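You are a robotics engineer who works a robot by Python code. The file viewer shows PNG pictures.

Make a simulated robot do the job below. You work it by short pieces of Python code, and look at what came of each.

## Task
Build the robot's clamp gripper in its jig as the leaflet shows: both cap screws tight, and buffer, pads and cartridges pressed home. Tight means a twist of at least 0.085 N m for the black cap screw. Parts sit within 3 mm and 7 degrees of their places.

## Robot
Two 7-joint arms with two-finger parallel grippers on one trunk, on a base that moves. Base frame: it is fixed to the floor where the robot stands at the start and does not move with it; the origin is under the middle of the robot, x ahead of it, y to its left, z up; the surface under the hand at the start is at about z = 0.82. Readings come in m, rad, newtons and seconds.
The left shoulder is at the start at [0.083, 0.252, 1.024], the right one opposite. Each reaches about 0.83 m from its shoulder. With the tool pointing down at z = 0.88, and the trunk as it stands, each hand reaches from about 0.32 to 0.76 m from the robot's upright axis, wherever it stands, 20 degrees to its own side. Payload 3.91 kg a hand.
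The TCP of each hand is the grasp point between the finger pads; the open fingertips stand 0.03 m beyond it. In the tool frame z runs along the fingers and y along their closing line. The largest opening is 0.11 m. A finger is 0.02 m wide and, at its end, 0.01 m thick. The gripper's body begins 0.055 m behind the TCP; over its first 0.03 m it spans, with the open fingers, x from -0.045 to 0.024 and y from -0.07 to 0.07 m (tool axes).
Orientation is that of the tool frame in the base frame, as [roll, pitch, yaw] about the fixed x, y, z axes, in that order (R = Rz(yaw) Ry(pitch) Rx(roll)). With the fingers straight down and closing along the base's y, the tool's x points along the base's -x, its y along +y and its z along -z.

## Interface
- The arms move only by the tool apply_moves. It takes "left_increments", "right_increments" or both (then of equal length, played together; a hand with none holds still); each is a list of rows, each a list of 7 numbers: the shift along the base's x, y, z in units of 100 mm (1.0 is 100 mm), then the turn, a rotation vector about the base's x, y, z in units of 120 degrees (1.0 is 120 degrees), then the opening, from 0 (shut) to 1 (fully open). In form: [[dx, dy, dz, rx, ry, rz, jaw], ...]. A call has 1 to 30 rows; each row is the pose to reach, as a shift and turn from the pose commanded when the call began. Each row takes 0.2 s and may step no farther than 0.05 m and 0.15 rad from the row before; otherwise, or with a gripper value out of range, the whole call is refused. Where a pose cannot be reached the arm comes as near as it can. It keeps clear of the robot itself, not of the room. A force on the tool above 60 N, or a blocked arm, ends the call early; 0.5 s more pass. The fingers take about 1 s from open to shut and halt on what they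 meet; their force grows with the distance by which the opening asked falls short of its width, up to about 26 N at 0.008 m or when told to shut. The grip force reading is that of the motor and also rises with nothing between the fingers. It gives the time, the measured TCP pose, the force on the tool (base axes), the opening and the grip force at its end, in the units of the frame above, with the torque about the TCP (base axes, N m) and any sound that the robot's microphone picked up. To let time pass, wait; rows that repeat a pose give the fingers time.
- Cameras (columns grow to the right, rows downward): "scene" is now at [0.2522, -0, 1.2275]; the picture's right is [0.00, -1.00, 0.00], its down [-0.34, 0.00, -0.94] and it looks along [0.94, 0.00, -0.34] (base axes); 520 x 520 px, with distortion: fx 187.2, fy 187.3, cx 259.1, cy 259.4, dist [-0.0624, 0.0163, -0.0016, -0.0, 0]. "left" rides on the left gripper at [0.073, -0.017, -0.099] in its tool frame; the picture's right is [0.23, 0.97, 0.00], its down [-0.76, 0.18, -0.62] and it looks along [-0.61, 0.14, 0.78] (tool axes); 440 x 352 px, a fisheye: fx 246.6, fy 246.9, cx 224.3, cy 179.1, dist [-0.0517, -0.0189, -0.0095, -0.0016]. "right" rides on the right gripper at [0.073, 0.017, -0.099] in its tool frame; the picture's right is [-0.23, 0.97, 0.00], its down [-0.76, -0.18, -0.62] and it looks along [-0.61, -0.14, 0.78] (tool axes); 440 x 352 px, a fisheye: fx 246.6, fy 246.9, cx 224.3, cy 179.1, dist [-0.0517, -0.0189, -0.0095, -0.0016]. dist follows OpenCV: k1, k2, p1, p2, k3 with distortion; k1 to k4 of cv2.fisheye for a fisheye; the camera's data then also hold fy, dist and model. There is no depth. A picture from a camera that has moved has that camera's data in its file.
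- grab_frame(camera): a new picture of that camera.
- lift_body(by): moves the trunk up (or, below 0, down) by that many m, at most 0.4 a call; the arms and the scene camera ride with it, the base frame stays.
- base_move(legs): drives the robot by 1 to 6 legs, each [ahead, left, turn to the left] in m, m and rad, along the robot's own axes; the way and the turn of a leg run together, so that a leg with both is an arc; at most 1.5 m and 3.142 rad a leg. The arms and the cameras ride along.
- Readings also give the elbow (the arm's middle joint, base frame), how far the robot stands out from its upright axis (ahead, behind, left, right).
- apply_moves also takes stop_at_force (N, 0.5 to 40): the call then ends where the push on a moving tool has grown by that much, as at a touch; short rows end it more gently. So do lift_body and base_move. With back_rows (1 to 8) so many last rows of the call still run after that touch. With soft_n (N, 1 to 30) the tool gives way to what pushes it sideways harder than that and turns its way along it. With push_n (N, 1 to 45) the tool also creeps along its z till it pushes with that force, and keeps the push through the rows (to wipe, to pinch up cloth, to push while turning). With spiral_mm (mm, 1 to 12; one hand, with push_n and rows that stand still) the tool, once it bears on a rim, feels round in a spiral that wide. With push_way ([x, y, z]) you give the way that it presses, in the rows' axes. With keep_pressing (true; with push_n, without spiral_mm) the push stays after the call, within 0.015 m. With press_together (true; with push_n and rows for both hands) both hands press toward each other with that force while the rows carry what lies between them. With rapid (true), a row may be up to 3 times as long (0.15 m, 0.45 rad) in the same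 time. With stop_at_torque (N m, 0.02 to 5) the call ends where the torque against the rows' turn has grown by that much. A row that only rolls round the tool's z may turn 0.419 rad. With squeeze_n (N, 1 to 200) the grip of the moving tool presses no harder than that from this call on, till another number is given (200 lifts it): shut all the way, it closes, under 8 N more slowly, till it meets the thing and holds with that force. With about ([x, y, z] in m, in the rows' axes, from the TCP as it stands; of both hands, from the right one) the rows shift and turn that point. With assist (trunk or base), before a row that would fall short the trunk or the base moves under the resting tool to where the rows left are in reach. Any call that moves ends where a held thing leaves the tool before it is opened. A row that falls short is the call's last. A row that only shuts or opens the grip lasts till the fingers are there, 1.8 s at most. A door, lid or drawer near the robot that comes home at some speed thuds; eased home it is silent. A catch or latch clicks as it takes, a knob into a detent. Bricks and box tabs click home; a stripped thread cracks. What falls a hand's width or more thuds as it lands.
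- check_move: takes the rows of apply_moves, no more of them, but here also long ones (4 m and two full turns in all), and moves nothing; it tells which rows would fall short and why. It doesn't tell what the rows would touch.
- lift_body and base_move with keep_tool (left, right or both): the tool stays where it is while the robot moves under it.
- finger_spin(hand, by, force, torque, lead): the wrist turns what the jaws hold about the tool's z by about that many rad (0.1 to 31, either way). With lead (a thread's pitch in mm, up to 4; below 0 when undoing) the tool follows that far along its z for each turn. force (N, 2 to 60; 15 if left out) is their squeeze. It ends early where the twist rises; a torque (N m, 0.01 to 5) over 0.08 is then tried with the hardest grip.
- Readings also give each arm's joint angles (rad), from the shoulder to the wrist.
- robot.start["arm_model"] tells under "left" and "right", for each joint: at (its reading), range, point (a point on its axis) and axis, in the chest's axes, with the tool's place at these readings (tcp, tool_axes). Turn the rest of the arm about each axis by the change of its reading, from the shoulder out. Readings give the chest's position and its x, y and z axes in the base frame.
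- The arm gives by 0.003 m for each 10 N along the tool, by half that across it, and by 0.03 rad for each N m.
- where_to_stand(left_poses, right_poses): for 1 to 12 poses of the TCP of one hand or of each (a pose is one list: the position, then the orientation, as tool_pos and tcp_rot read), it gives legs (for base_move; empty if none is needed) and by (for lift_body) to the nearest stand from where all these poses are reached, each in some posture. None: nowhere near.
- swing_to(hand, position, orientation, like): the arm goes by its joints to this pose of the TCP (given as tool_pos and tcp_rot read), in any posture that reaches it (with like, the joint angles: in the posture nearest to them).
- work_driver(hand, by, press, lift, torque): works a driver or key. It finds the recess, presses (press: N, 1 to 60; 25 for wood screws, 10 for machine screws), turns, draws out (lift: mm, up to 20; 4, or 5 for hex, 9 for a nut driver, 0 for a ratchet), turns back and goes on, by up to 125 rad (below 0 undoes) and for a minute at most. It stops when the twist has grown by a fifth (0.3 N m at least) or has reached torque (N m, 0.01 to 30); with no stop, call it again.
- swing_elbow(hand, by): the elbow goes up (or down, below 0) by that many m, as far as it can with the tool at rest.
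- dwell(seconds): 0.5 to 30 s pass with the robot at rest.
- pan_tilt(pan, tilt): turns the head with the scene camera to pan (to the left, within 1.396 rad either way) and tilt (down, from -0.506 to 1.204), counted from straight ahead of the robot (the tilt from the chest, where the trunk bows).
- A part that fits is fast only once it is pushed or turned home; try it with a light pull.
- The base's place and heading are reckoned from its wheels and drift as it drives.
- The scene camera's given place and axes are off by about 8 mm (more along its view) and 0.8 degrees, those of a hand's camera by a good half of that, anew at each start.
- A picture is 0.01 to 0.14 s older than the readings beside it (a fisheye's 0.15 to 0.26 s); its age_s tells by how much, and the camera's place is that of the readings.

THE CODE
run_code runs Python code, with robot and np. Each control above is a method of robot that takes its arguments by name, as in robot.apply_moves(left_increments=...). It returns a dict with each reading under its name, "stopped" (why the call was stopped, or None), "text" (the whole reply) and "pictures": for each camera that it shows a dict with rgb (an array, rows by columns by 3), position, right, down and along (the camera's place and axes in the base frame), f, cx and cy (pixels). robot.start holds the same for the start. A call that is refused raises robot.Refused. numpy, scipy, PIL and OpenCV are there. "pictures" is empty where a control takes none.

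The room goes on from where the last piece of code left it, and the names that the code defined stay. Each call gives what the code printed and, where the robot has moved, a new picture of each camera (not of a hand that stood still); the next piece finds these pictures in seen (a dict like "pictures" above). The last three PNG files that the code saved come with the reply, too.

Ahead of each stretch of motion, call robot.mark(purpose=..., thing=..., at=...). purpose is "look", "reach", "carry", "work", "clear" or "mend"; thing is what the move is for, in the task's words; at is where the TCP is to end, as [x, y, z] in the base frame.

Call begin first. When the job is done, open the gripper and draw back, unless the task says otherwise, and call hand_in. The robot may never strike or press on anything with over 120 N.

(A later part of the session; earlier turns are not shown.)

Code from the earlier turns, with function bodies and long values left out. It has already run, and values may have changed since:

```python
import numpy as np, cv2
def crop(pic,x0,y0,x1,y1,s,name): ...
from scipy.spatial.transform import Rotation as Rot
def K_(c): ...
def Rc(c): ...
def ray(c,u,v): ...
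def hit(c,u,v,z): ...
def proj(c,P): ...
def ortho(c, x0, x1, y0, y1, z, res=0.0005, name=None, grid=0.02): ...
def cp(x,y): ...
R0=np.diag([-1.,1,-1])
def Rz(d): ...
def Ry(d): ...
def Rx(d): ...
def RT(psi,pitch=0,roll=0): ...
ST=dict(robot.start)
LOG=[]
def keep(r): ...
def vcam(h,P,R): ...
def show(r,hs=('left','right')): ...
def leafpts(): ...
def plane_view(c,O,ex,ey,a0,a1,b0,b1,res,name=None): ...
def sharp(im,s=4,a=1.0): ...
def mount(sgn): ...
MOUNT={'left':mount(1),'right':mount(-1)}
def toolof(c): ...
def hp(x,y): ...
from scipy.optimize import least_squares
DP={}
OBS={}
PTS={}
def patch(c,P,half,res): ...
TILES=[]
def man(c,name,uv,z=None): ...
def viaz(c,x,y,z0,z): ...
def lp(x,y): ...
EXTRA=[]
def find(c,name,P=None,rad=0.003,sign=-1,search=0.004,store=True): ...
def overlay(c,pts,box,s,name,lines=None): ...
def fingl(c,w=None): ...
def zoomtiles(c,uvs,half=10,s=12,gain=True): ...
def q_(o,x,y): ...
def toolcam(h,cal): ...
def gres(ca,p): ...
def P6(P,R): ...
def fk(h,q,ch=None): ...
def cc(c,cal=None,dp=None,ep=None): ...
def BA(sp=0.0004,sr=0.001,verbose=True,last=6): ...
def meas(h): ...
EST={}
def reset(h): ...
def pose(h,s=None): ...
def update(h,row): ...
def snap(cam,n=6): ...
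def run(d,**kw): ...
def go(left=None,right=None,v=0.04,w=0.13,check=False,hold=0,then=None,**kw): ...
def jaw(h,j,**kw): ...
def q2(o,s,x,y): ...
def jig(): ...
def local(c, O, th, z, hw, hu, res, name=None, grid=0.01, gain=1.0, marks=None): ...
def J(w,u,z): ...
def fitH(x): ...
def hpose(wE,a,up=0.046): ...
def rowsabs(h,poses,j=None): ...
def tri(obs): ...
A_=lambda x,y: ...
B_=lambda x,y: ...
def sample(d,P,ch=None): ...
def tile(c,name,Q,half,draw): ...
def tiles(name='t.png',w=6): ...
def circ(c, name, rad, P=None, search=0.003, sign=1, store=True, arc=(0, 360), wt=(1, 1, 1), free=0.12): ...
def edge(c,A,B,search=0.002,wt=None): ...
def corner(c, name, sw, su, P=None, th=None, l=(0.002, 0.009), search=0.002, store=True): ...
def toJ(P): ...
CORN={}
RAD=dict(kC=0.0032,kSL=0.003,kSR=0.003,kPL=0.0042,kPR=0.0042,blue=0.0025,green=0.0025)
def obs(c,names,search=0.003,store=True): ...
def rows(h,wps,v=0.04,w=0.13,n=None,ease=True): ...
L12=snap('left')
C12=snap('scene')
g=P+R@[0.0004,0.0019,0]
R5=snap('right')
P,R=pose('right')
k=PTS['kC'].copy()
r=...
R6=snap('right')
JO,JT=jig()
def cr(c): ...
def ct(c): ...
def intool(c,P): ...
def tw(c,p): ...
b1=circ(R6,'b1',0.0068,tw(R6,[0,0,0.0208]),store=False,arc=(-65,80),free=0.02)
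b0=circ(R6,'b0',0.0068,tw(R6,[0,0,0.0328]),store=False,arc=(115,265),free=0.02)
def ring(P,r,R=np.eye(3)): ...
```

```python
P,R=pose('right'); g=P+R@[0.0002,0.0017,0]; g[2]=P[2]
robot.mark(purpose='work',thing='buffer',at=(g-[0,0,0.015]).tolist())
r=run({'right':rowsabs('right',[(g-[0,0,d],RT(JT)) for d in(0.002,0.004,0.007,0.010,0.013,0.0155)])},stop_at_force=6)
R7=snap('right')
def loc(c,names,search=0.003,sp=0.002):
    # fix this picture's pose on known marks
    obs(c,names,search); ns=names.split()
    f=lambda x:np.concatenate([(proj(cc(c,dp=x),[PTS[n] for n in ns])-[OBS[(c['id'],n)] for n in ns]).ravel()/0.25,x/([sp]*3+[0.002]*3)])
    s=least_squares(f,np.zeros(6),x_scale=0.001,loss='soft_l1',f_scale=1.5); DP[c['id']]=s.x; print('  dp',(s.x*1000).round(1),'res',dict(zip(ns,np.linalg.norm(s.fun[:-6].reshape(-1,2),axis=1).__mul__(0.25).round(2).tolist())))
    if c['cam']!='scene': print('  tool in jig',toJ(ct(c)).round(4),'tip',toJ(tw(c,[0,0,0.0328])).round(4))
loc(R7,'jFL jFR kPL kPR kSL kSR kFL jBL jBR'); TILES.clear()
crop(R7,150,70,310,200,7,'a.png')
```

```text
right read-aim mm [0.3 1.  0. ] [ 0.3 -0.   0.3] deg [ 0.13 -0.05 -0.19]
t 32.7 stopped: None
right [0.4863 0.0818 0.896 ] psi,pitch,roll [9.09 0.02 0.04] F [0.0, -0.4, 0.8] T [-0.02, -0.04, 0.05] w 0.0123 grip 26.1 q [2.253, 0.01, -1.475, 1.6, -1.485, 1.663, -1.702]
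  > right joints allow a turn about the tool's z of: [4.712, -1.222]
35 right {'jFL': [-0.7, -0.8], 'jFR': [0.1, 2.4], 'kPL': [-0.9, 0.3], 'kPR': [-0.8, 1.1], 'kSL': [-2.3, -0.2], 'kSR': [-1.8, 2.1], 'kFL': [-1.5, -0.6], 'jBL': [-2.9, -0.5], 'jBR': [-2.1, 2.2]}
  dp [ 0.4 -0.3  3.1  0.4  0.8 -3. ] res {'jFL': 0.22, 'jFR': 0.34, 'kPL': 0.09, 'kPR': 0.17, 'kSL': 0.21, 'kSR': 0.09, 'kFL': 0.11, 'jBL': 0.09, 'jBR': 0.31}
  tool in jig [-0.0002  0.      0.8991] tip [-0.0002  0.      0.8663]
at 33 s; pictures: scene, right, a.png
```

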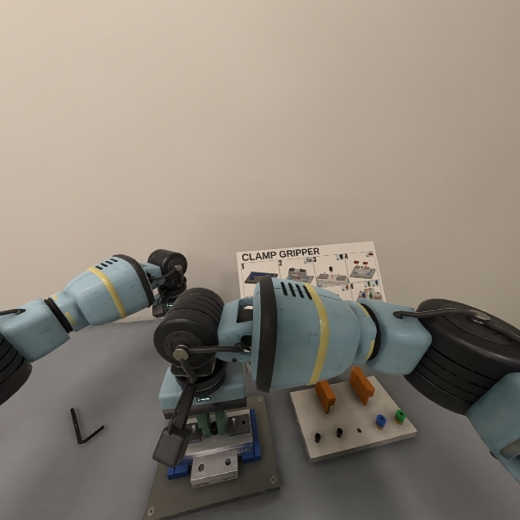

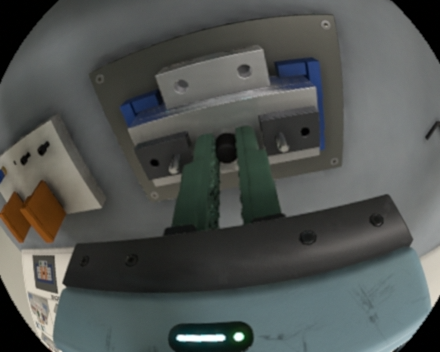

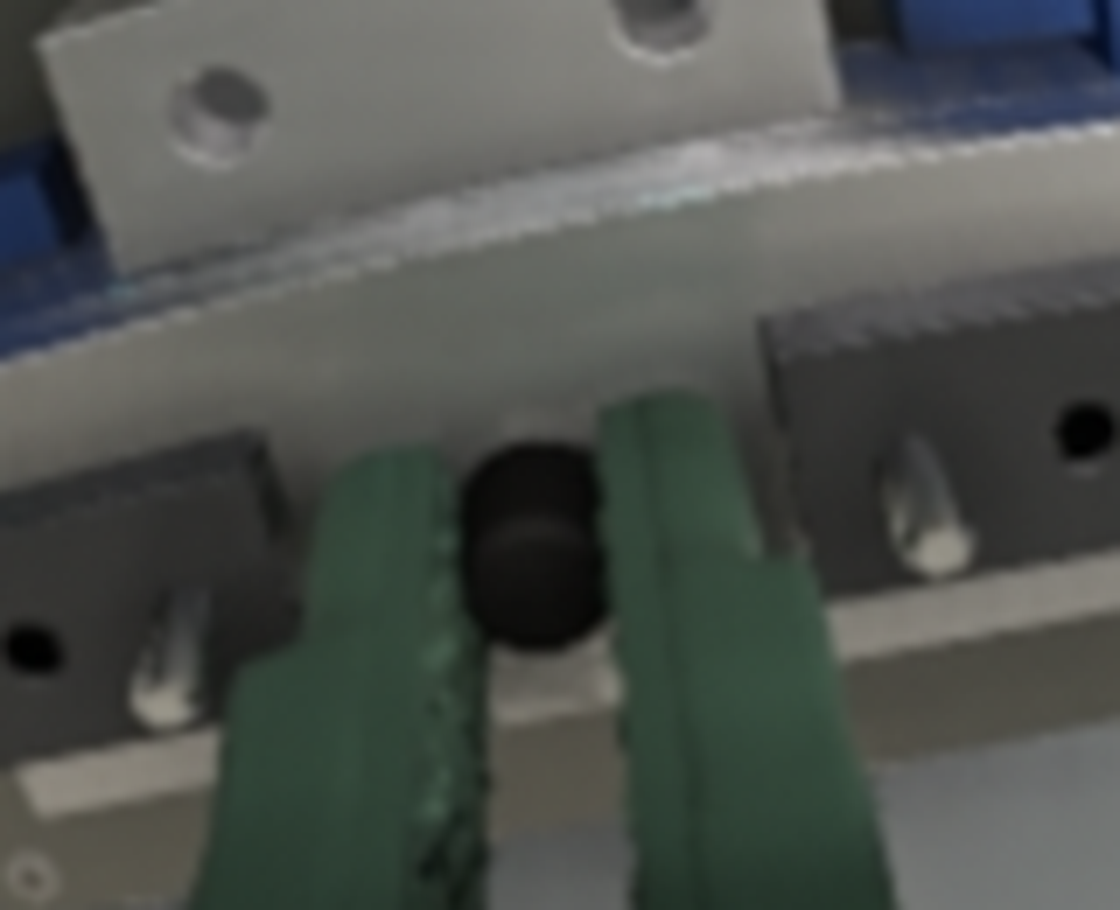

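```python
r=run({'right':[[0]*6+[0.0]]*5},push_n=20); print(r['text'])
R8=snap('right'); loc(R8,'jFL jFR kPL kPR kSL kSR kFL jBL jBR'); TILES.clear()
crop(R8,150,70,310,200,7,'a.png')
b1=circ(R8,'b1',0.0068,tw(R8,[0,0,0.0208]),store=False,arc=(-65,80),free=0.02); b0=circ(R8,'b0',0.0068,tw(R8,[0,0,0.0328]),store=False,arc=(115,265),free=0.02); print(intool(R8,b1),intool(R8,b0),intool(R8,PTS['kC']))
```

```text
t 33.9 stopped: None
right [0.487  0.0811 0.8955] psi,pitch,roll [8.96 0.14 0.13] F [1.1, -2.2, 20.7] T [-0.2, 0.14, -0.02] w 0.0123 grip 26.4 q [2.251, 0.01, -1.477, 1.597, -1.489, 1.662, -1.703]
  > left_mean force: [-0.05, -0.06, -0.26]
  > right_mean force: [1.33, -1.1, 15.41]
  > right joints allow a turn about the tool's z of: [4.712, -1.222]
time: 33.9
left_tool_pos: [0.7241, 0.2278, 0.8844]
left_tcp_rot: [-3.14, 0.002, 2.981]
left_contact_force: [0.7, -0.2, 0.8]
left_mean force: [-0.05, -0.06, -0.26]
left_wrist_torque: [-0.02, 0.0, 0.0]
left_gripper_width: 0.0437
left_finger_force: 0.0
left_joint angles: [2.225, 0.426, -1.51, 0.977, -1.578, 1.667, -2.751]
left_elbow: [0.4507, 0.3639, 1.0425]
right_tool_pos: [0.4874, 0.0805, 0.8954]
right_tcp_rot: [3.139, 0.002, -2.985]
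right_contact_force: [1.1, -2.2, 20.7]
right_mean force: [1.33, -1.1, 15.41]
right_wrist_torque: [-0.2, 0.14, -0.02]
right_gripper_width: 0.0123
right_finger_force: 26.4
right_joint angles: [2.251, 0.01, -1.477, 1.597, -1.489, 1.662, -1.703]
right_elbow: [0.4648, -0.2251, 1.0538]
right joints allow a turn about the tool's z of: [4.712, -1.222]
trunk travel left (down, up): [-0.285, 0.229]
robot x, y, heading: [0.0498, 0.0015, -0.0]
stands out: [0.724, 0.318, 0.43, 0.309]
chest position: [0.1156, -0.0004, 1.0361]
chest axes: [[0.8259, 0.0001, -0.5639], [0.0, 1.0, 0.0003], [0.5639, -0.0002, 0.8259]]
head pan, tilt: [0.0, 0.351]
36 right {'jFL': [0.1, -0.2], 'jFR': [0.6, 0.2], 'kPL': [0.0, -0.3], 'kPR': [0.2, 0.0], 'kSL': [0.1, -0.1], 'kSR': [-0.0, -0.0], 'kFL': [0.0, -0.2], 'jBL': [-0.3, -0.1], 'jBR': [0.1, 0.1]}
  dp [-0.2  0.2  0.3 -0.5  0.2 -1.4] res {'jFL': 0.07, 'jFR': 0.4, 'kPL': 0.27, 'kPR': 0.17, 'kSL': 0.18, 'kSR': 0.21, 'kFL': 0.02, 'jBL': 0.21, 'jBR': 0.11}
  tool in jig [-0.     -0.0001  0.8958] tip [ 0.0001 -0.0001  0.863 ]
[-0.00040502 -0.00079857  0.02079944] [-0.00014622 -0.00065882  0.03279913] [ 0.00030683 -0.00020318  0.03241542]
at 34 s; pictures: scene, a.png
```

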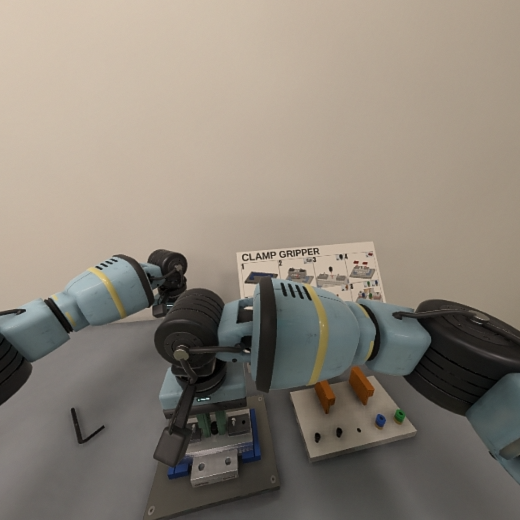

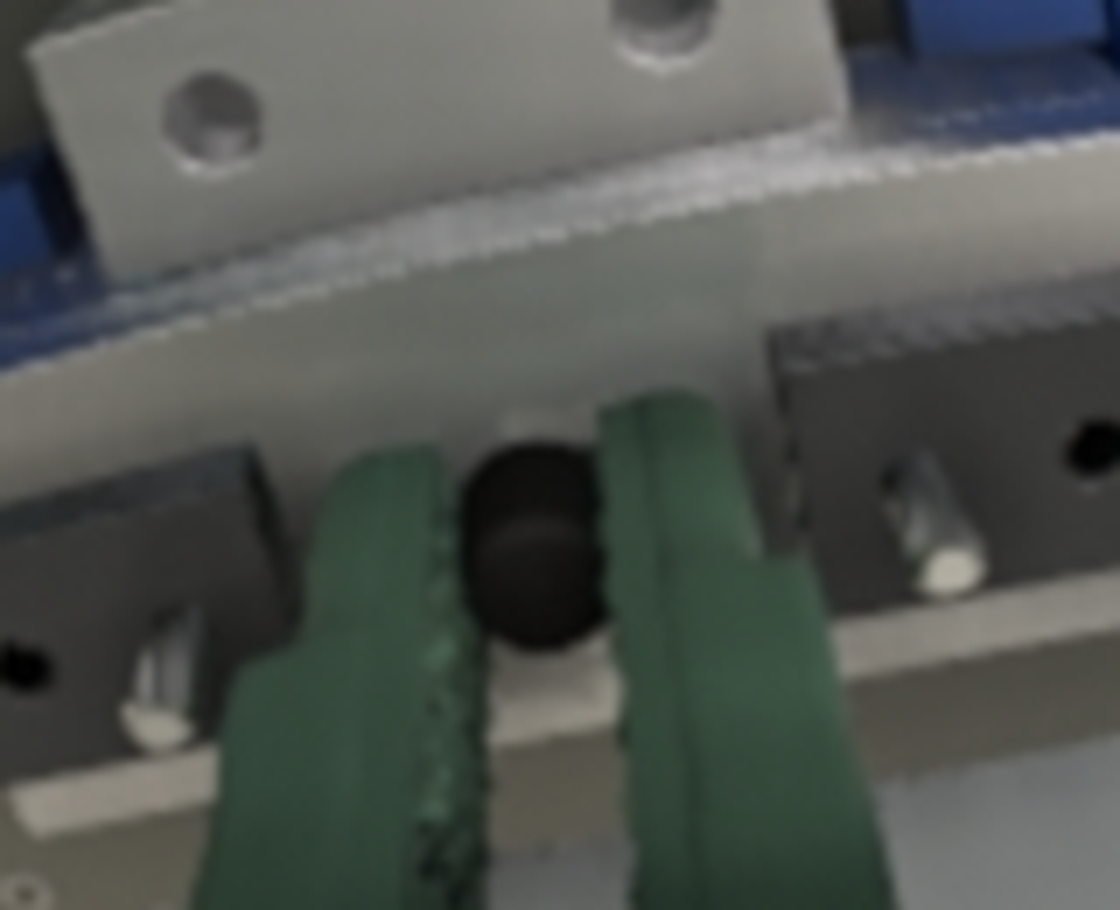

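```python
r=run({'right':[[0,0,0.015,0,0,0,0.0]]*3}); print(meas('right')[0])
```

```text
right read-aim mm [-0.5  0.6 -1.3] [ 0.4 -0.6 -1.6] deg [ 0.03 -0.17  0.06]
t 34.6 stopped: None
right [0.487  0.0811 0.897 ] psi,pitch,roll [8.96 0.14 0.13] F [3.2, -0.9, 17.5] T [-0.16, 0.04, -0.01] w 0.0123 grip 25.6 q [2.251, 0.01, -1.477, 1.6, -1.491, 1.662, -1.702]
  > left_mean force: [-0.35, -0.03, 0.09]
  > right_mean force: [3.55, -0.85, 17.17]
  > right joints allow a turn about the tool's z of: [4.712, -1.222]
[0.48697327 0.08110383 0.89556188]
at 35 s; pictures: scene
```

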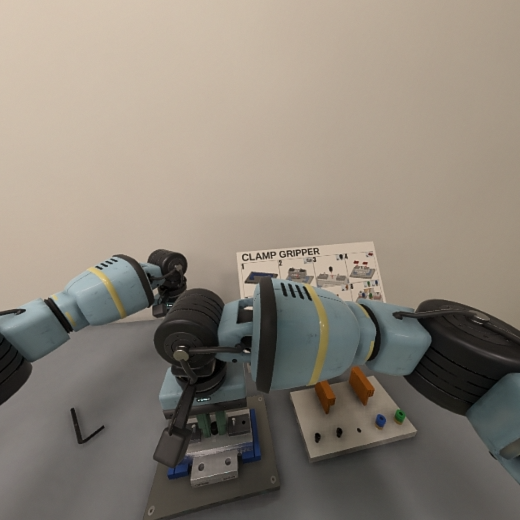

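```python
def force(h,r=None):
    return np.array((r or {}).get(h+'_mean force',ST[h+'_contact_force']),float)
def reset(h,comp=True):
    P,R,_,_=meas(h); F=np.array(ST[h+'_contact_force'],float)
    if comp and np.linalg.norm(F)>2.5: P=P-F*[0.00015,0.00015,0.0003]
    EST[h]=[P,R,0.36]
reset('right')
r=run({'right':[[0,0,0.04,0,0,0,0.0]]+[[0,0,0.068,0,0,0,0.0]]*3}); print(meas('right')[0])
R9=snap('right'); loc(R9,'jFL jFR kPL kPR kSL kSR kFL jBL jBR'); TILES.clear()
```

```text
right read-aim mm [ 0.2  0.5 -1.4] [ 1.  -0.7 -1.7] deg [-0.1   0.24 -0.01]
t 35.5 stopped: None
right [0.4868 0.0812 0.8964] psi,pitch,roll [9.01 0.2  0.1 ] F [0.3, -0.6, 2.9] T [-0.02, -0.03, 0.01] w 0.0123 grip 26.2 q [2.251, 0.012, -1.475, 1.6, -1.489, 1.662, -1.703]
  > left_mean force: [0.41, -0.03, -0.27]
  > right_mean force: [0.46, -0.24, 2.58]
  > right joints allow a turn about the tool's z of: [4.712, -1.222]
[0.48709533 0.08110246 0.89556466]
37 right {'jFL': [0.0, 0.2], 'jFR': [0.6, -0.1], 'kPL': [0.1, 0.0], 'kPR': [0.2, -0.1], 'kSL': [0.3, 0.2], 'kSR': [0.1, -0.3], 'kFL': [0.1, 0.2], 'jBL': [0.4, 0.4], 'jBR': [0.8, -0.3]}
  dp [ 0.2  0.1 -0.4 -0.6  1.4 -1.1] res {'jFL': 0.04, 'jFR': 0.45, 'kPL': 0.08, 'kPR': 0.07, 'kSL': 0.11, 'kSR': 0.4, 'kFL': 0.05, 'jBL': 0.12, 'jBR': 0.15}
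  tool in jig [-0.     -0.0001  0.8959] tip [ 0.     -0.0001  0.8631]
at 36 s; pictures: scene
```

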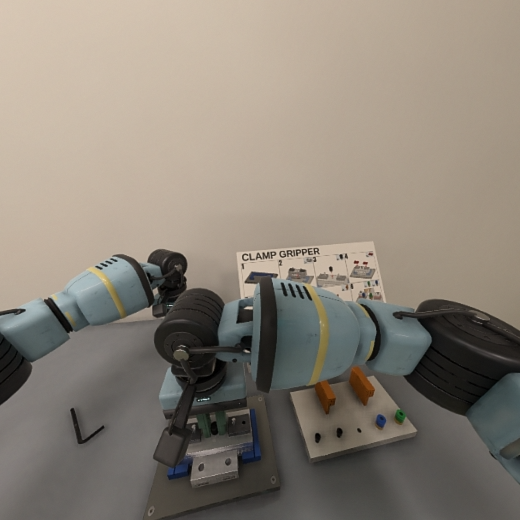

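```python
def reset(h,comp=True):
    P,R,_,_=meas(h); F=np.array(ST[h+'_contact_force'],float)
    if comp and np.linalg.norm(F)>2.5: P=P-F*[0.0002,0.0002,0.00046]
    EST[h]=[P,R,0.36]
reset('right')
r=run({'right':[[0,0,0.03,0,0,0,0.0]]*3}); print(meas('right')[0])
R9=snap('right'); loc(R9,'jFL jFR kPL kPR kSL kSR kFL jBL jBR'); TILES.clear()
```

```text
right read-aim mm [-1.4  0.8  0.4] [ 0.3 -0.5  1.2] deg [ 0.04 -0.09 -0.01]
t 36.2 stopped: None
right [0.4868 0.0813 0.8976] psi,pitch,roll [9.   0.11 0.09] F [1.4, -0.4, -0.3] T [-0.03, -0.08, 0.0] w 0.0123 grip 25.6 q [2.255, 0.012, -1.473, 1.604, -1.487, 1.663, -1.698]
  > left_mean force: [0.14, 0.01, 0.16]
  > right_mean force: [1.89, 0.56, -0.62]
  > right joints allow a turn about the tool's z of: [4.712, -1.222]
[0.48645161 0.08135254 0.89800479]
38 right {'jFL': [0.1, 0.3], 'jFR': [0.7, -0.4], 'kPL': [0.4, -0.0], 'kPR': [0.7, -0.2], 'kSL': [0.9, 0.4], 'kSR': [0.8, -0.5], 'kFL': [0.4, 0.1], 'jBL': [0.6, 0.3], 'jBR': [1.1, -0.4]}
  dp [-0.3  0.1 -0.8  0.1 -0.2 -1.7] res {'jFL': 0.12, 'jFR': 0.27, 'kPL': 0.14, 'kPR': 0.27, 'kSL': 0.44, 'kSR': 0.28, 'kFL': 0.2, 'jBL': 0.2, 'jBR': 0.05}
  tool in jig [-0.0004  0.      0.8968] tip [-0.0003  0.0001  0.864 ]
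at 36 s; pictures: scene
```

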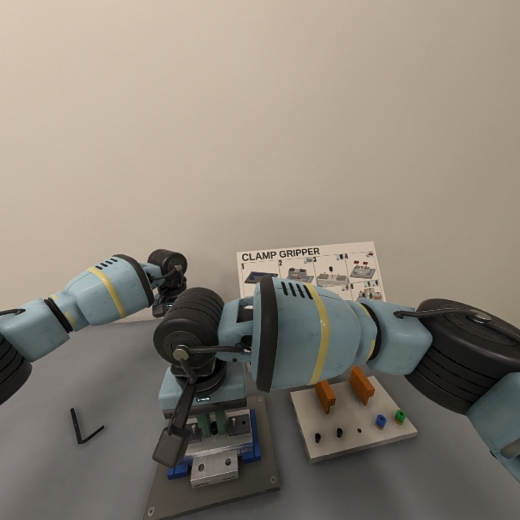

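```python
def inhand(c,rad,p,arc,**k):
    return (intool(c,circ(c,'h',rad,tw(c,p),store=False,arc=arc,free=0.02,**k))*1000).round(2)
for c in(R6,R8,LOG[37],R9): print(inhand(c,0.0068,[0,0,0.0208],(-65,80)),inhand(c,0.0068,[0,0,0.0328],(115,265)))
TILES.clear()
```

```text
[-0.54 -1.01 20.8 ] [-0.14 -0.62 32.8 ]
[-0.41 -0.8  20.8 ] [-0.15 -0.66 32.8 ]
[-0.42 -0.64 20.8 ] [-0.17 -0.69 32.8 ]
[-0.44 -0.67 20.8 ] [-0.15 -0.83 32.8 ]
at 36 s; pictures: none, as the robot has not moved
```

```python
P,R=pose('right'); P[:2]+=[0.0003,-0.0001]
robot.mark(purpose='mend',thing='buffer',at=[P[0],P[1],0.899])
Z=lambda z:np.array([P[0],P[1],z])
r=run({'right':rowsabs('right',[(Z(P[2]),None,0.18),(Z(0.8995),None,0.18),(Z(0.8996),None,0.17),(Z(0.8996),None,0.0)])})
r=run({'right':rowsabs('right',[(Z(z),None) for z in(0.906,0.911,0.911,0.907,0.903,0.900,0.8985)])},stop_at_force=8)
R10=snap('right'); print(inhand(R10,0.0068,[0,0,0.024],(-65,80)),inhand(R10,0.0068,[0,0,0.036],(115,265)))
```

```text
right read-aim mm [-2.   0.5 -0.9] [ 0.3 -0.3 -0.1] deg [ 0.03 -0.02  0.  ]
t 37.8 stopped: None
right [0.4868 0.0812 0.8994] psi,pitch,roll [9.   0.11 0.09] F [0.6, 0.5, 0.3] T [0.02, -0.03, 0.0] w 0.0122 grip 25.3 q [2.257, 0.012, -1.471, 1.602, -1.485, 1.667, -1.7]
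  > right joints allow a turn about the tool's z of: [4.712, -1.222]
   right read-aim mm [-1.6  0.9  0. ] [0.7 0.1 0.8] deg [ 0.01 -0.01  0.  ]
t 39.6 stopped: None
right [0.487  0.0813 0.8986] psi,pitch,roll [9.   0.12 0.1 ] F [-0.2, -0.9, 0.5] T [-0.06, 0.01, -0.01] w 0.0122 grip 26.2 q [2.255, 0.01, -1.47, 1.599, -1.485, 1.667, -1.702]
  > right joints allow a turn about the tool's z of: [4.712, -1.222]
[-1.68 -0.85 24.  ] [-1.02 -0.76 36.  ]
at 40 s; pictures: scene
```

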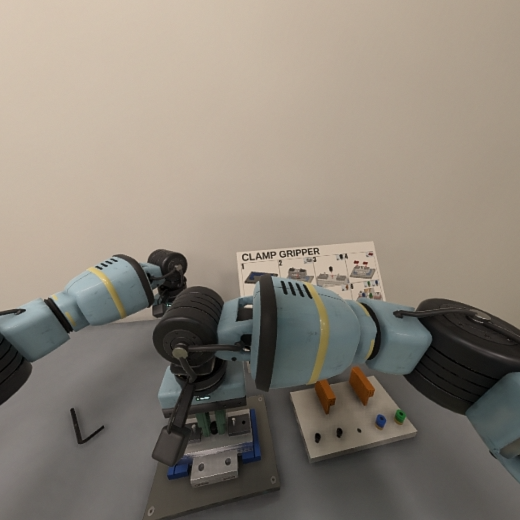

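```python
robot.mark(purpose='work',thing='buffer',at=[P[0],P[1],0.897])
r=run({'right':[[0]*6+[0.0]]*6},push_n=20)
R11=snap('right'); loc(R11,'jFL jFR kPL kPR kSL kSR kFL jBL jBR'); print(inhand(R11,0.0068,[0,0,0.0208],(-65,80)),inhand(R11,0.0068,[0,0,0.0328],(115,265))); TILES.clear()
crop(R11,150,70,310,200,7,'a.png')
```

```text
t 41.0 stopped: None
right [0.4868 0.0824 0.8884] psi,pitch,roll [8.86 0.39 0.15] F [0.3, -5.0, 19.6] T [-0.15, 0.04, 0.0] w 0.0122 grip 26.1 q [2.251, 0.01, -1.471, 1.599, -1.492, 1.665, -1.7]
  > left_mean force: [0.21, 0.0, 0.11]
  > right_mean force: [-0.12, -3.12, 15.94]
  > right joints allow a turn about the tool's z of: [4.712, -1.222]
  > heard: snap
40 right {'jFL': [0.3, 0.1], 'jFR': [0.7, 0.6], 'kPL': [0.5, 0.4], 'kPR': [0.5, 0.4], 'kSL': [0.6, 0.1], 'kSR': [0.5, 0.2], 'kFL': [0.3, 0.1], 'jBL': [-0.3, 0.0], 'jBR': [0.3, 0.6]}
  dp [-0.7 -0.3  0.3  0.2 -0.9 -0.9] res {'jFL': 0.18, 'jFR': 0.23, 'kPL': 0.23, 'kPR': 0.11, 'kSL': 0.46, 'kSR': 0.32, 'kFL': 0.1, 'jBL': 0.36, 'jBR': 0.02}
  tool in jig [-0.0006 -0.0001  0.8978] tip [-0.0003 -0.      0.865 ]
[ 0.46 -0.5  20.8 ] [ 0.5  -0.47 32.79]
at 41 s; pictures: scene, a.png
```

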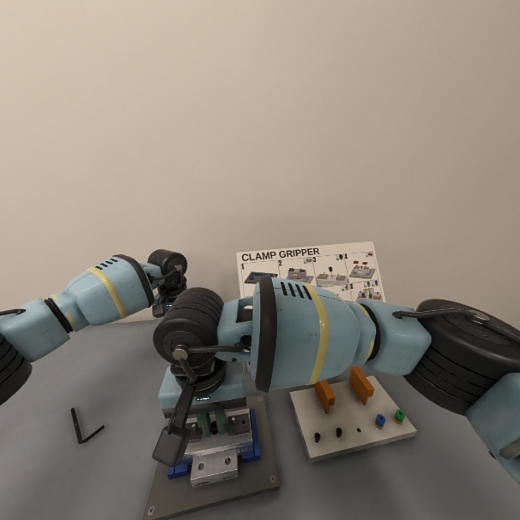

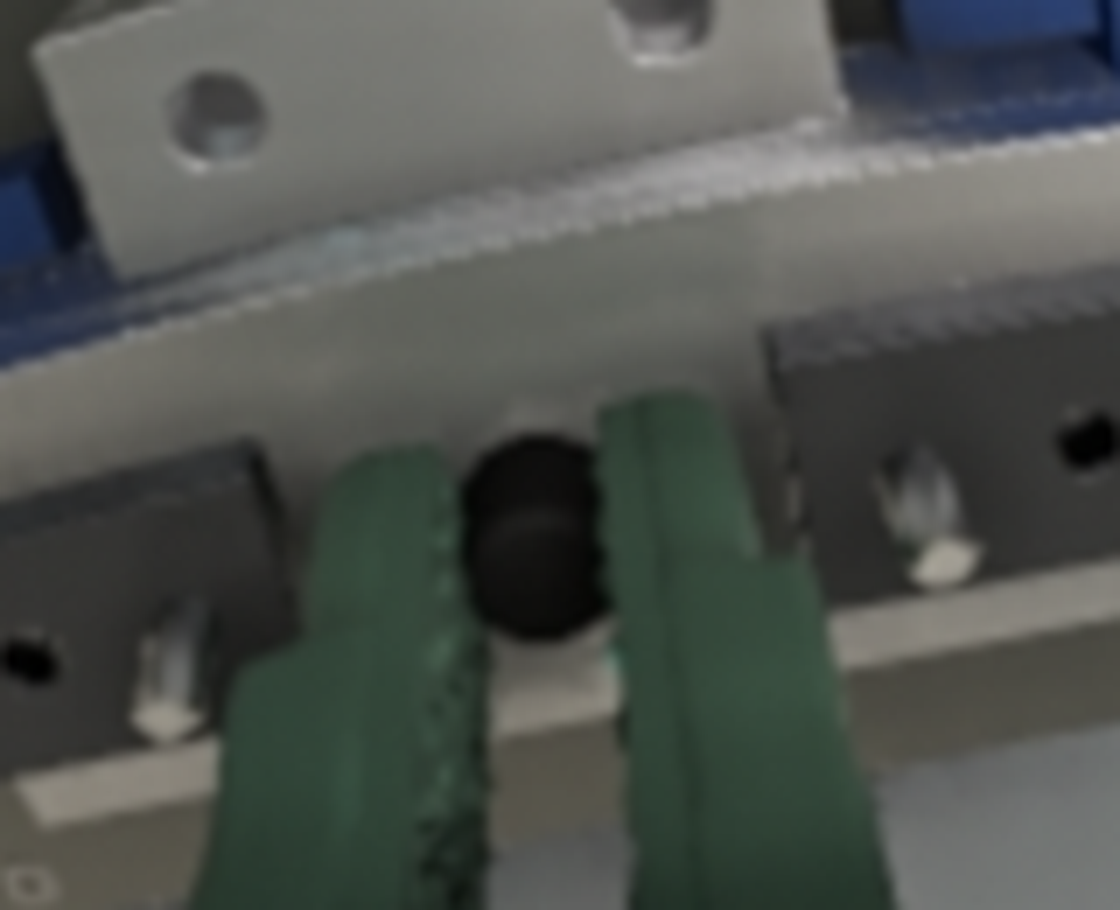

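```python
r=run({'right':[[0,-0.003,0.06,0,0,0,0.0]]+[[0,-0.006,0.115,0,0,0,0.0]]*3}); print(meas('right')[0])
R12=snap('right'); loc(R12,'jFL jFR kPL kPR kSL kSR kFL jBL jBR'); TILES.clear()
local(L12,L12['tp'],-9.24,0.8254,0.03,0.03,0.00006,'a.png',grid=0.005,gain=1.3);
```

```text
right read-aim mm [ 1.2 -0.7 -1.5] [ 0.  -0.2 -1. ] deg [-0.03  0.12  0.05]
t 42.2 stopped: None
right [0.4868 0.0818 0.8999] psi,pitch,roll [8.86 0.39 0.15] F [-0.3, 0.5, -6.3] T [0.0, 0.0, -0.02] w 0.0122 grip 26.0 q [2.253, 0.01, -1.47, 1.599, -1.487, 1.669, -1.703]
  > left_mean force: [-0.07, -0.13, 0.31]
  > right_mean force: [-0.67, 0.29, -5.86]
  > right joints allow a turn about the tool's z of: [4.712, -1.222]
[0.48737852 0.08137637 0.89862661]
41 right {'jFL': [0.1, 0.4], 'jFR': [0.3, 0.6], 'kPL': [1.4, 0.2], 'kPR': [1.2, -0.0], 'kSL': [1.8, 0.4], 'kSR': [1.6, -0.4], 'kFL': [1.3, 0.4], 'jBL': [0.5, 0.4], 'jBR': [0.0, 0.1]}
  dp [-1.7 -0.2 -1.  -0.7 -5.4  0.6] res {'jFL': 1.17, 'jFR': 1.07, 'kPL': 0.37, 'kPR': 0.12, 'kSL': 0.5, 'kSR': 0.56, 'kFL': 0.08, 'jBL': 0.62, 'jBR': 0.69}
  tool in jig [-0.0006 -0.0001  0.8981] tip [-0.0003 -0.      0.8653]
at 42 s; pictures: scene, a.png
```

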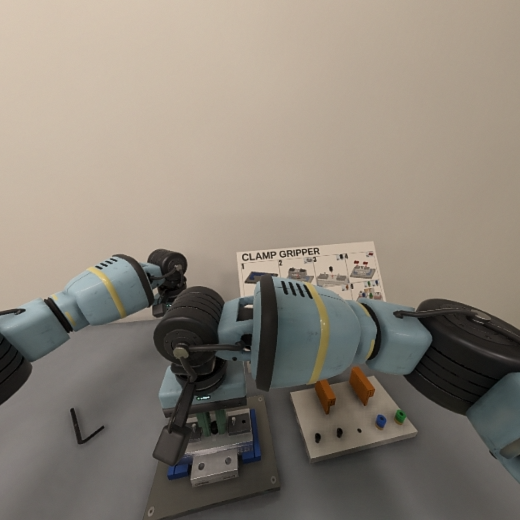

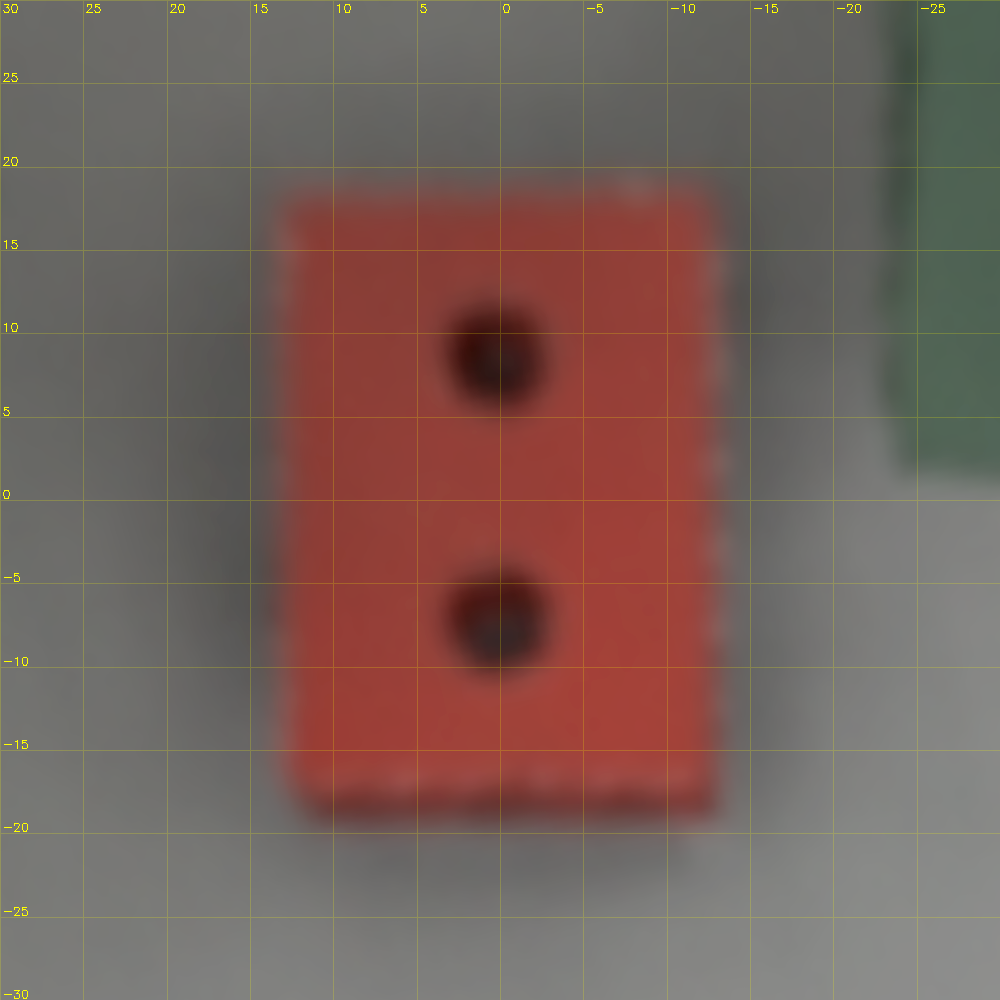

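```python
for key in list(OBS):
    if key[0] in (35,38,41): del OBS[key]
P,R=pose('right')
robot.mark(purpose='clear',thing='buffer',at=J(-0.035,-0.26,0.94).tolist())
r=run({'right':rowsabs('right',[(P-[0,0,0.002],None,0.0),(P-[0,0,0.002],None,0.185)])})
obs(L12,'sB1 sB2'); sB=np.mean([hit(cc(L12),*OBS[(L12['id'],n)],0.8254) for n in('sB1','sB2')],0); o=intool(L12,sB); print(o)
Pl,Rl=pose('left'); gl=Pl+Rl@[o[0],o[1],o[2]-0.0262]; print(gl)
robot.mark(purpose='reach',thing='spacer',at=gl.tolist())
r=go(right=[(P+[0,0,0.035],None,0.19,1.5),(J(-0.005,-0.05,0.95),RT(JT),0.2),(J(-0.035,-0.26,0.94),RT(JT),0.22)],left=[(gl,RT(-9.3),0.36)])
L13=snap('left'); C14=snap('scene'); R13=snap('right'); TILES.clear()
RAD.update(sB1=0.003,sB2=0.003,sA1=0.003,sA2=0.003)
obs(L13,'sB1 sB2'); obs(C14,'jFL jFR jBL jBR kSL kSR kPL kPR kFL kQL',store=False)
for n in('sB1','sB2'): print(intool(L13,hit(cc(L13),*OBS[(L13['id'],n)],0.8254)))
tiles()
```

```text
right read-aim mm [-0.1 -0.1  0.2] [-0.4 -0.1 -0.1] deg [0.05 0.18 0.09]
t 43.0 stopped: None
right [0.4867 0.0817 0.8979] psi,pitch,roll [8.9  0.31 0.19] F [0.2, 0.2, 0.0] T [0.04, 0.0, 0.02] w 0.0205 grip 0.1 q [2.253, 0.009, -1.47, 1.599, -1.489, 1.667, -1.702]
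  > right joints allow a turn about the tool's z of: [4.712, -1.222]
30 left {'sB1': [0.1, -0.1], 'sB2': [-0.1, 0.1]}
[-0.00229364  0.0004751   0.05903936]
[0.72726734 0.22699963 0.85194119]
   left read-aim mm [-0.1 -1.7  1.4] [-0.2 -0.6  0.2] deg [-0.08 -0.07  0.07]
   right read-aim mm [ 1.7 -0.3 -0.2] [0.7 0.  0.7] deg [-0.35  0.28  0.3 ]
t 45.7 stopped: None
left [0.7272 0.2266 0.8522] psi,pitch,roll [-9.27  0.03 -0.02] F [-0.6, 0.6, 1.1] T [-0.04, 0.0, 0.01] w 0.0411 grip 0.0 q [2.19, 0.421, -1.552, 0.97, -1.573, 1.602, -2.754]
right [ 0.4942 -0.1811  0.9401] psi,pitch,roll [ 9.29 -0.16 -0.15] F [-0.2, 0.1, -0.5] T [-0.01, 0.03, 0.0] w 0.023 grip 0.1 q [2.304, 0.77, -1.393, 2.051, -1.354, 1.772, -1.997]
  > left joints allow a turn about the tool's z of: [0.175, -5.76]
  > right joints allow a turn about the tool's z of: [5.061, -1.047]
42 left {'sB1': [0.9, 0.5], 'sB2': [1.1, 0.4]}
43 scene {'jFL': [0.1, -0.3], 'jFR': [0.1, -0.2], 'jBL': [-0.1, -0.3], 'jBR': [-0.2, 0.1], 'kSL': [0.9, 1.6], 'kSR': [0.4, 1.3], 'kPL': [0.9, 0.6], 'kPR': [0.9, 0.8], 'kFL': [0.8, 0.8], 'kQL': [0.7, 0.7]}
[0.00891987 0.00088962 0.02680461]
[-0.0071842   0.00105284  0.02681268]
at 46 s; pictures: scene, right, left, t.png
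```

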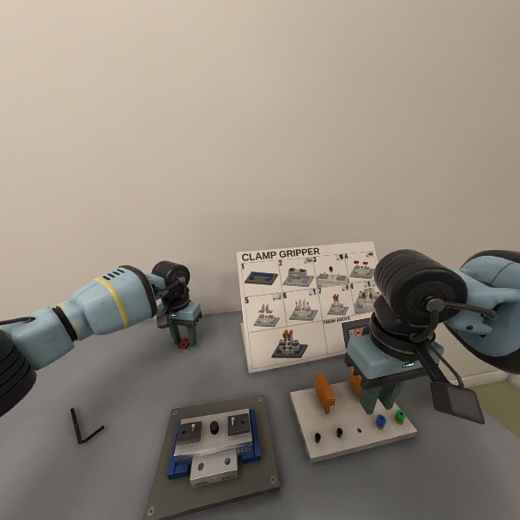

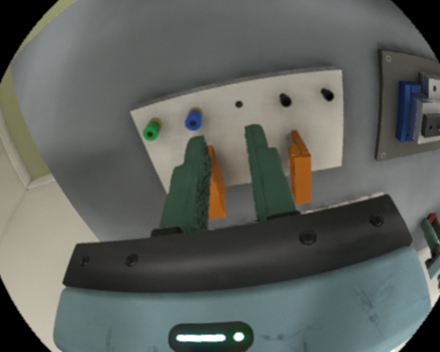

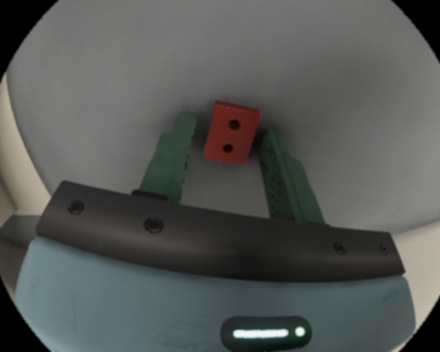

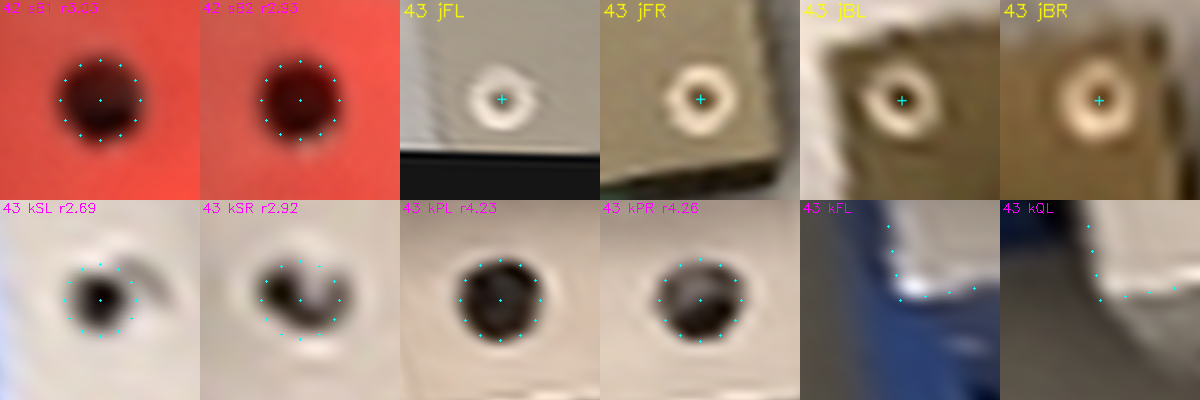

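```python
HM=dict(SL=(0,48,44),SR=(0,-48,44),PL=(-38.1,20,23.1),PR=(-38.1,-20,23.1),FL=(-25.1,60,36),FR=(-25.1,-60,36),BL=(25.1,60,36),BR=(25.1,-60,36),QL=(-50,34.1,22.8),QR=(-50,-34.1,22.8),NL=(0,32,58.3),NR=(0,-32,58.3))
HPOSE=np.array([0.0006,0.0007,0.0])
def Hh(w,u,z,hp=None):
    hp=HPOSE if hp is None else hp; q=Rz(np.degrees(hp[2]))@[w/1000,u/1000,z/1000]; return J(q[0]+hp[0],q[1]+hp[1],0.8274+q[2])
def toH(P): q=toJ(P)-[HPOSE[0],HPOSE[1],0.8274]; return Rz(-np.degrees(HPOSE[2]))@q*1000
def HT(): return JT+np.degrees(HPOSE[2])
def hloc(c,hn,sn='',search=0.003,sp=0.002,sh=0.0004,upd=True):
    global HPOSE
    hn=hn.split(); sn=sn.split()
    for it in range(2):
        TILES.clear(); uv=[]
        for n in hn:
            P=Hh(*HM[n])
            if n[0] in'SP': Q=circ(c,n,RAD['k'+n],P,search=search,store=False)
            elif n[0]=='N': Q=circ(c,n,0.0021,P,search=search,store=False,sign=-1)
            else: Q=corner(c,n,*CORN['k'+n],P=P,search=search,store=False)
            uv.append(proj(cc(c),Q)[0])
        for n in sn:
            Q=find(c,n,search=search,store=False) if n not in CORN else corner(c,n,*CORN[n],search=search,store=False)
            uv.append(proj(cc(c),Q)[0])
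        h0=HPOSE.copy()
        f=lambda x:np.concatenate([(proj(cc(c,dp=x[:6]),[Hh(*HM[n],x[6:]) for n in hn]+[PTS[n] for n in sn])-uv).ravel()/0.25,x[:6]/([sp]*3+[0.002]*3),(x[6:]-h0)/[sh,sh,sh/0.06]])
        s=least_squares(f,np.r_[np.zeros(6),h0],x_scale=0.001,loss='soft_l1',f_scale=1.5); DP[c['id']]=s.x[:6]; search=0.0012
    if upd: HPOSE=s.x[6:]
    print(c['id'],c['cam'],'dp',(s.x[:6]*1000).round(1),'housing',(s.x[6:]*1000).round(1),'res',dict(zip(hn+sn,(0.25*np.linalg.norm(s.fun[:-9].reshape(-1,2),axis=1)).round(2).tolist())))
    if c['cam']!='scene': print('  TCP in housing',toH(ct(c)).round(1),'tip',toH(tw(c,[0,0,0.0325])).round(1),'yaw,tilt',Rot.from_matrix(Rz(-HT())@cr(c)@R0.T).as_euler('ZYX',degrees=True).round(2))
P,R=pose('left'); g=P+R@[0,0.0008,0.0003]
r=run({'left':rowsabs('left',[(g,None,0.29),(g,None,0.0)])})
tg=Hh(0,-39.2,0); tg[2]=0.9255
robot.mark(purpose='carry',thing='spacer',at=[tg[0],tg[1],0.906])
r=go(left=[(g+[0,0,0.025],None,None,1.2),([0.66,0.18,0.93],RT(22),None),(tg+[0.01,0.008,0.018],RT(JT+87),None),(tg,RT(JT+90),None,1.2)])
L14=snap('left'); C15=snap('scene')
crop(L14,130,20,360,220,5,'a.png')
```

```text
left read-aim mm [-0.3 -1.2  0.2] [-0.6 -0.2 -0.1] deg [ 0.01 -0.03  0.03]
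t 46.6 stopped: None
left [0.7272 0.2272 0.8519] psi,pitch,roll [-9.27  0.04 -0.02] F [0.0, -0.5, 0.3] T [0.0, 0.03, -0.01] w 0.0256 grip 25.7 q [2.19, 0.422, -1.552, 0.97, -1.573, 1.602, -2.756]
  > left joints allow a turn about the tool's z of: [0.175, -5.76]
   left read-aim mm [-0.8 -0.4  0.2] [ 0.1 -0.1  1.4] deg [-0.17  0.05 -0.26]
t 50.6 stopped: None
left [0.4934 0.0432 0.9258] psi,pitch,roll [99.04 -0.07  0.03] F [-0.2, 0.4, -0.3] T [-0.05, -0.01, 0.03] w 0.0256 grip 26.3 q [2.379, 0.382, -1.534, 1.883, -1.347, 1.616, 0.094]
  > left joints allow a turn about the tool's z of: [3.142, -3.142]
at 51 s; pictures: scene, left, a.png
```

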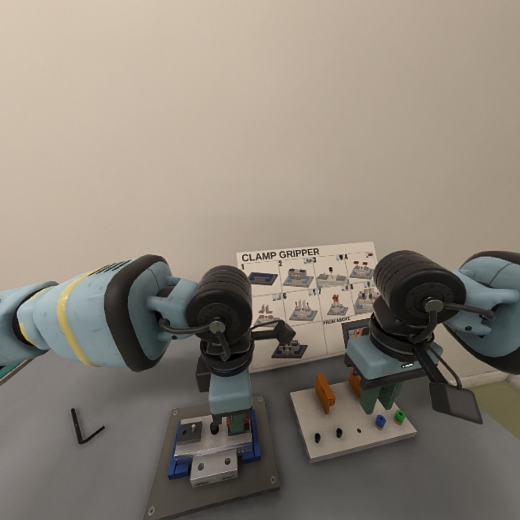

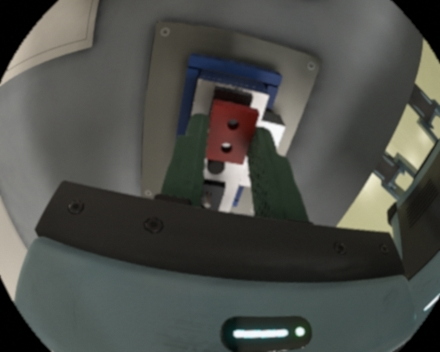

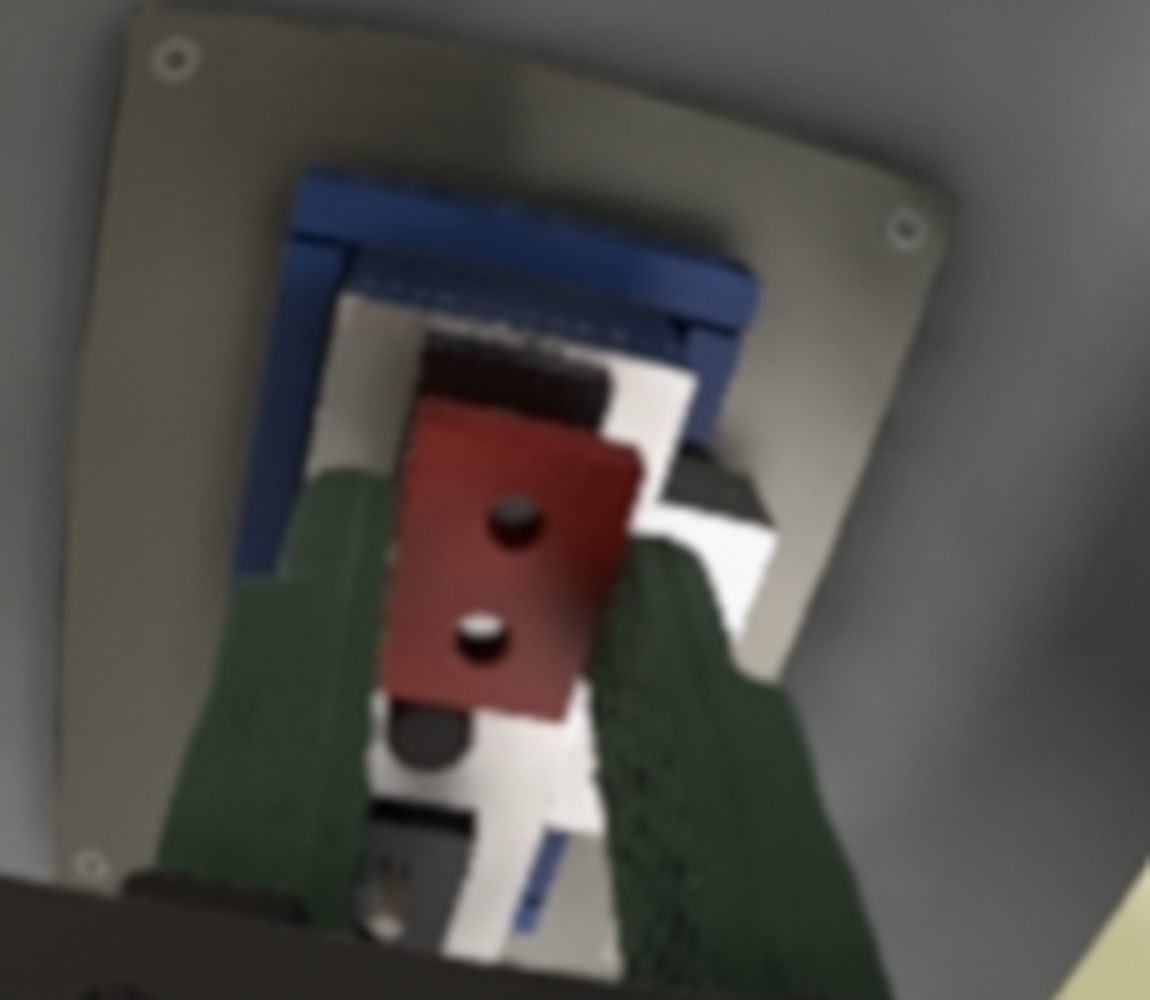

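```python
obs(L14,'jFR jBR jBL'); obs(R13,'jFR jBR tFL tFR tBL blue green')
for key in list(OBS):
    if key[0]==40 and key[1][0]=='k': del OBS[key]
BA(sp=0.001,sr=0.0015,verbose=('j','s'),last=3); JO,JT=jig(); print(JO,JT)
hloc(C14,'PL PR FL QL QR BR','jFL jFR jBL jBR')
hloc(L14,'FR BR QR','jFR jBR jBL')
def spacer_in_hand(c,z=0.0265):
    o={}
    for nm,A,B,ax in(('far',[-0.0171,-0.009,z],[-0.0171,0.011,z],0),('nearbot',[0.0189,-0.009,z+0.008],[0.0189,0.009,z+0.008],0),('ym',[-0.016,-0.013,z],[-0.011,-0.013,z],1),('yp',[0.012,0.013,z],[0.018,0.013,z],1),('yp2',[-0.016,0.013,z],[-0.011,0.013,z],1),('ym2',[0.012,-0.013,z],[0.018,-0.013,z],1)):
        o[nm]=round(1000*intool(c,tw(c,A)+edge(c,tw(c,A),tw(c,B),0.0025))[ax],2)
    print(o)
spacer_in_hand(L14)
for x in(0.0089,-0.0072):
    q=inhand(L14,0.003,[x,0,0.0265],(0,360),wt=(1,-1,0)); print(q,toH(tw(L14,q/1000)).round(2))
tiles()
```

```text
45 left {'jFR': [1.2, -0.1], 'jBR': [0.4, 0.4], 'jBL': [-0.2, -0.3]}
44 right {'jFR': [1.4, -0.4], 'jBR': [1.4, -0.7], 'tFL': [0.9, -0.3], 'tFR': [-0.0, 0.1], 'tBL': [0.8, -0.7], 'blue': [0.1, -0.1], 'green': [-0.0, -0.0]}
left [-3.   3.3  4.  -4.8  5.  -0.6  1.   1.1 -1.5] +- [0.2 0.8 1.1 2.5 2.6 1.  1.7 2.1 2.2]
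right [-2.1 -0.7 -0.6 -0.4  3.1  4.2  0.2  1.8 -0. ] +- [0.2 0.8 1.2 2.4 2.4 1.  1.6 2.2 2. ]
scene [  0.9  -4.7   1.9  -0.9 -10.3  18.8  -0.6  -1.9  -0.1] +- [1.2 1.6 1.6 3.5 2.1 2.  2.2 1.5 2.2]
{0: array([-0.5,  1.1, -0. ]), 1: array([0., 0., 0.])}
jFL [0.413  0.1565 0.8279] [0.4 0.4 1.4]
jFR [ 0.4405 -0.0132  0.8279] [0.4 0.3 1.4]
jBL [0.5333 0.1758 0.8279] [0.5 0.4 1.4]
jBR [0.5609 0.0061 0.8279] [0.5 0.3 1.4]
sB1 [0.718  0.2285 0.8251] [0.6 0.6 1.5]
sB2 [0.7337 0.2261 0.8251] [0.7 0.6 1.5]
sA1 [0.3267 0.4023 0.8251] [0.9 1.1 1.5]
sA2 [0.3241 0.4183 0.8251] [0.9 1.2 1.5]
jgT [0.0096 0.0555 0.0304] [0.1 0.3 1.3]
jgS1 [ 0.0234  0.0452 -0.0629] [0.5 0.4 1.3]
jgS2 [ 0.0234  0.0248 -0.0629] [0.5 0.2 1.3]
42 left [-0.5 -0.3 -0.5 -0.1  0.2 -0. ] {'sB1': 0.07, 'sB2': 0.09}
44 right [-0.3  0.1  0.2 -0.7  0.3  3.5] {'jFR': 0.11, 'jBR': 0.19, 'tFL': 0.03, 'tFR': 0.1, 'tBL': 0.01, 'blue': 0.07, 'green': 0.07}
45 left [-0.3 -0.3  0.8 -0.2  0.4 -1.6] {'jFR': 0.21, 'jBR': 0.14, 'jBL': 0.13}
cost 59.11543334445666
[0.48691061 0.08131457 0.82789744] 9.217550511336922
43 scene dp [-0.1  0.2  0.3 -0.1  0.   0. ] housing [0.5 0.6 0.5] res {'PL': 0.09, 'PR': 0.07, 'FL': 0.03, 'QL': 0.08, 'QR': 0.03, 'BR': 0.03, 'jFL': 0.05, 'jFR': 0.05, 'jBL': 0.04, 'jBR': 0.11}
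45 left dp [-0.3 -0.3  1.1 -0.6  0.8 -1.9] housing [ 0.5  0.3 -3.6] res {'FR': 0.11, 'BR': 0.12, 'QR': 0.25, 'jFR': 0.14, 'jBR': 0.18, 'jBL': 0.13}
  TCP in housing [ -0.4 -39.2  99.5] tip [ -0.4 -39.2  67. ] yaw,tilt [89.92  0.1   0.08]
{'far': np.float64(-16.32), 'nearbot': np.float64(19.2), 'ym': np.float64(-11.18), 'yp': np.float64(12.57), 'yp2': np.float64(12.69), 'ym2': np.float64(-14.63)}
[ 9.32  0.02 26.5 ] [ -0.47 -48.54  73.01]
[-6.41 -0.06 26.5 ] [ -0.37 -32.81  72.98]
at 51 s; pictures: t.png
```

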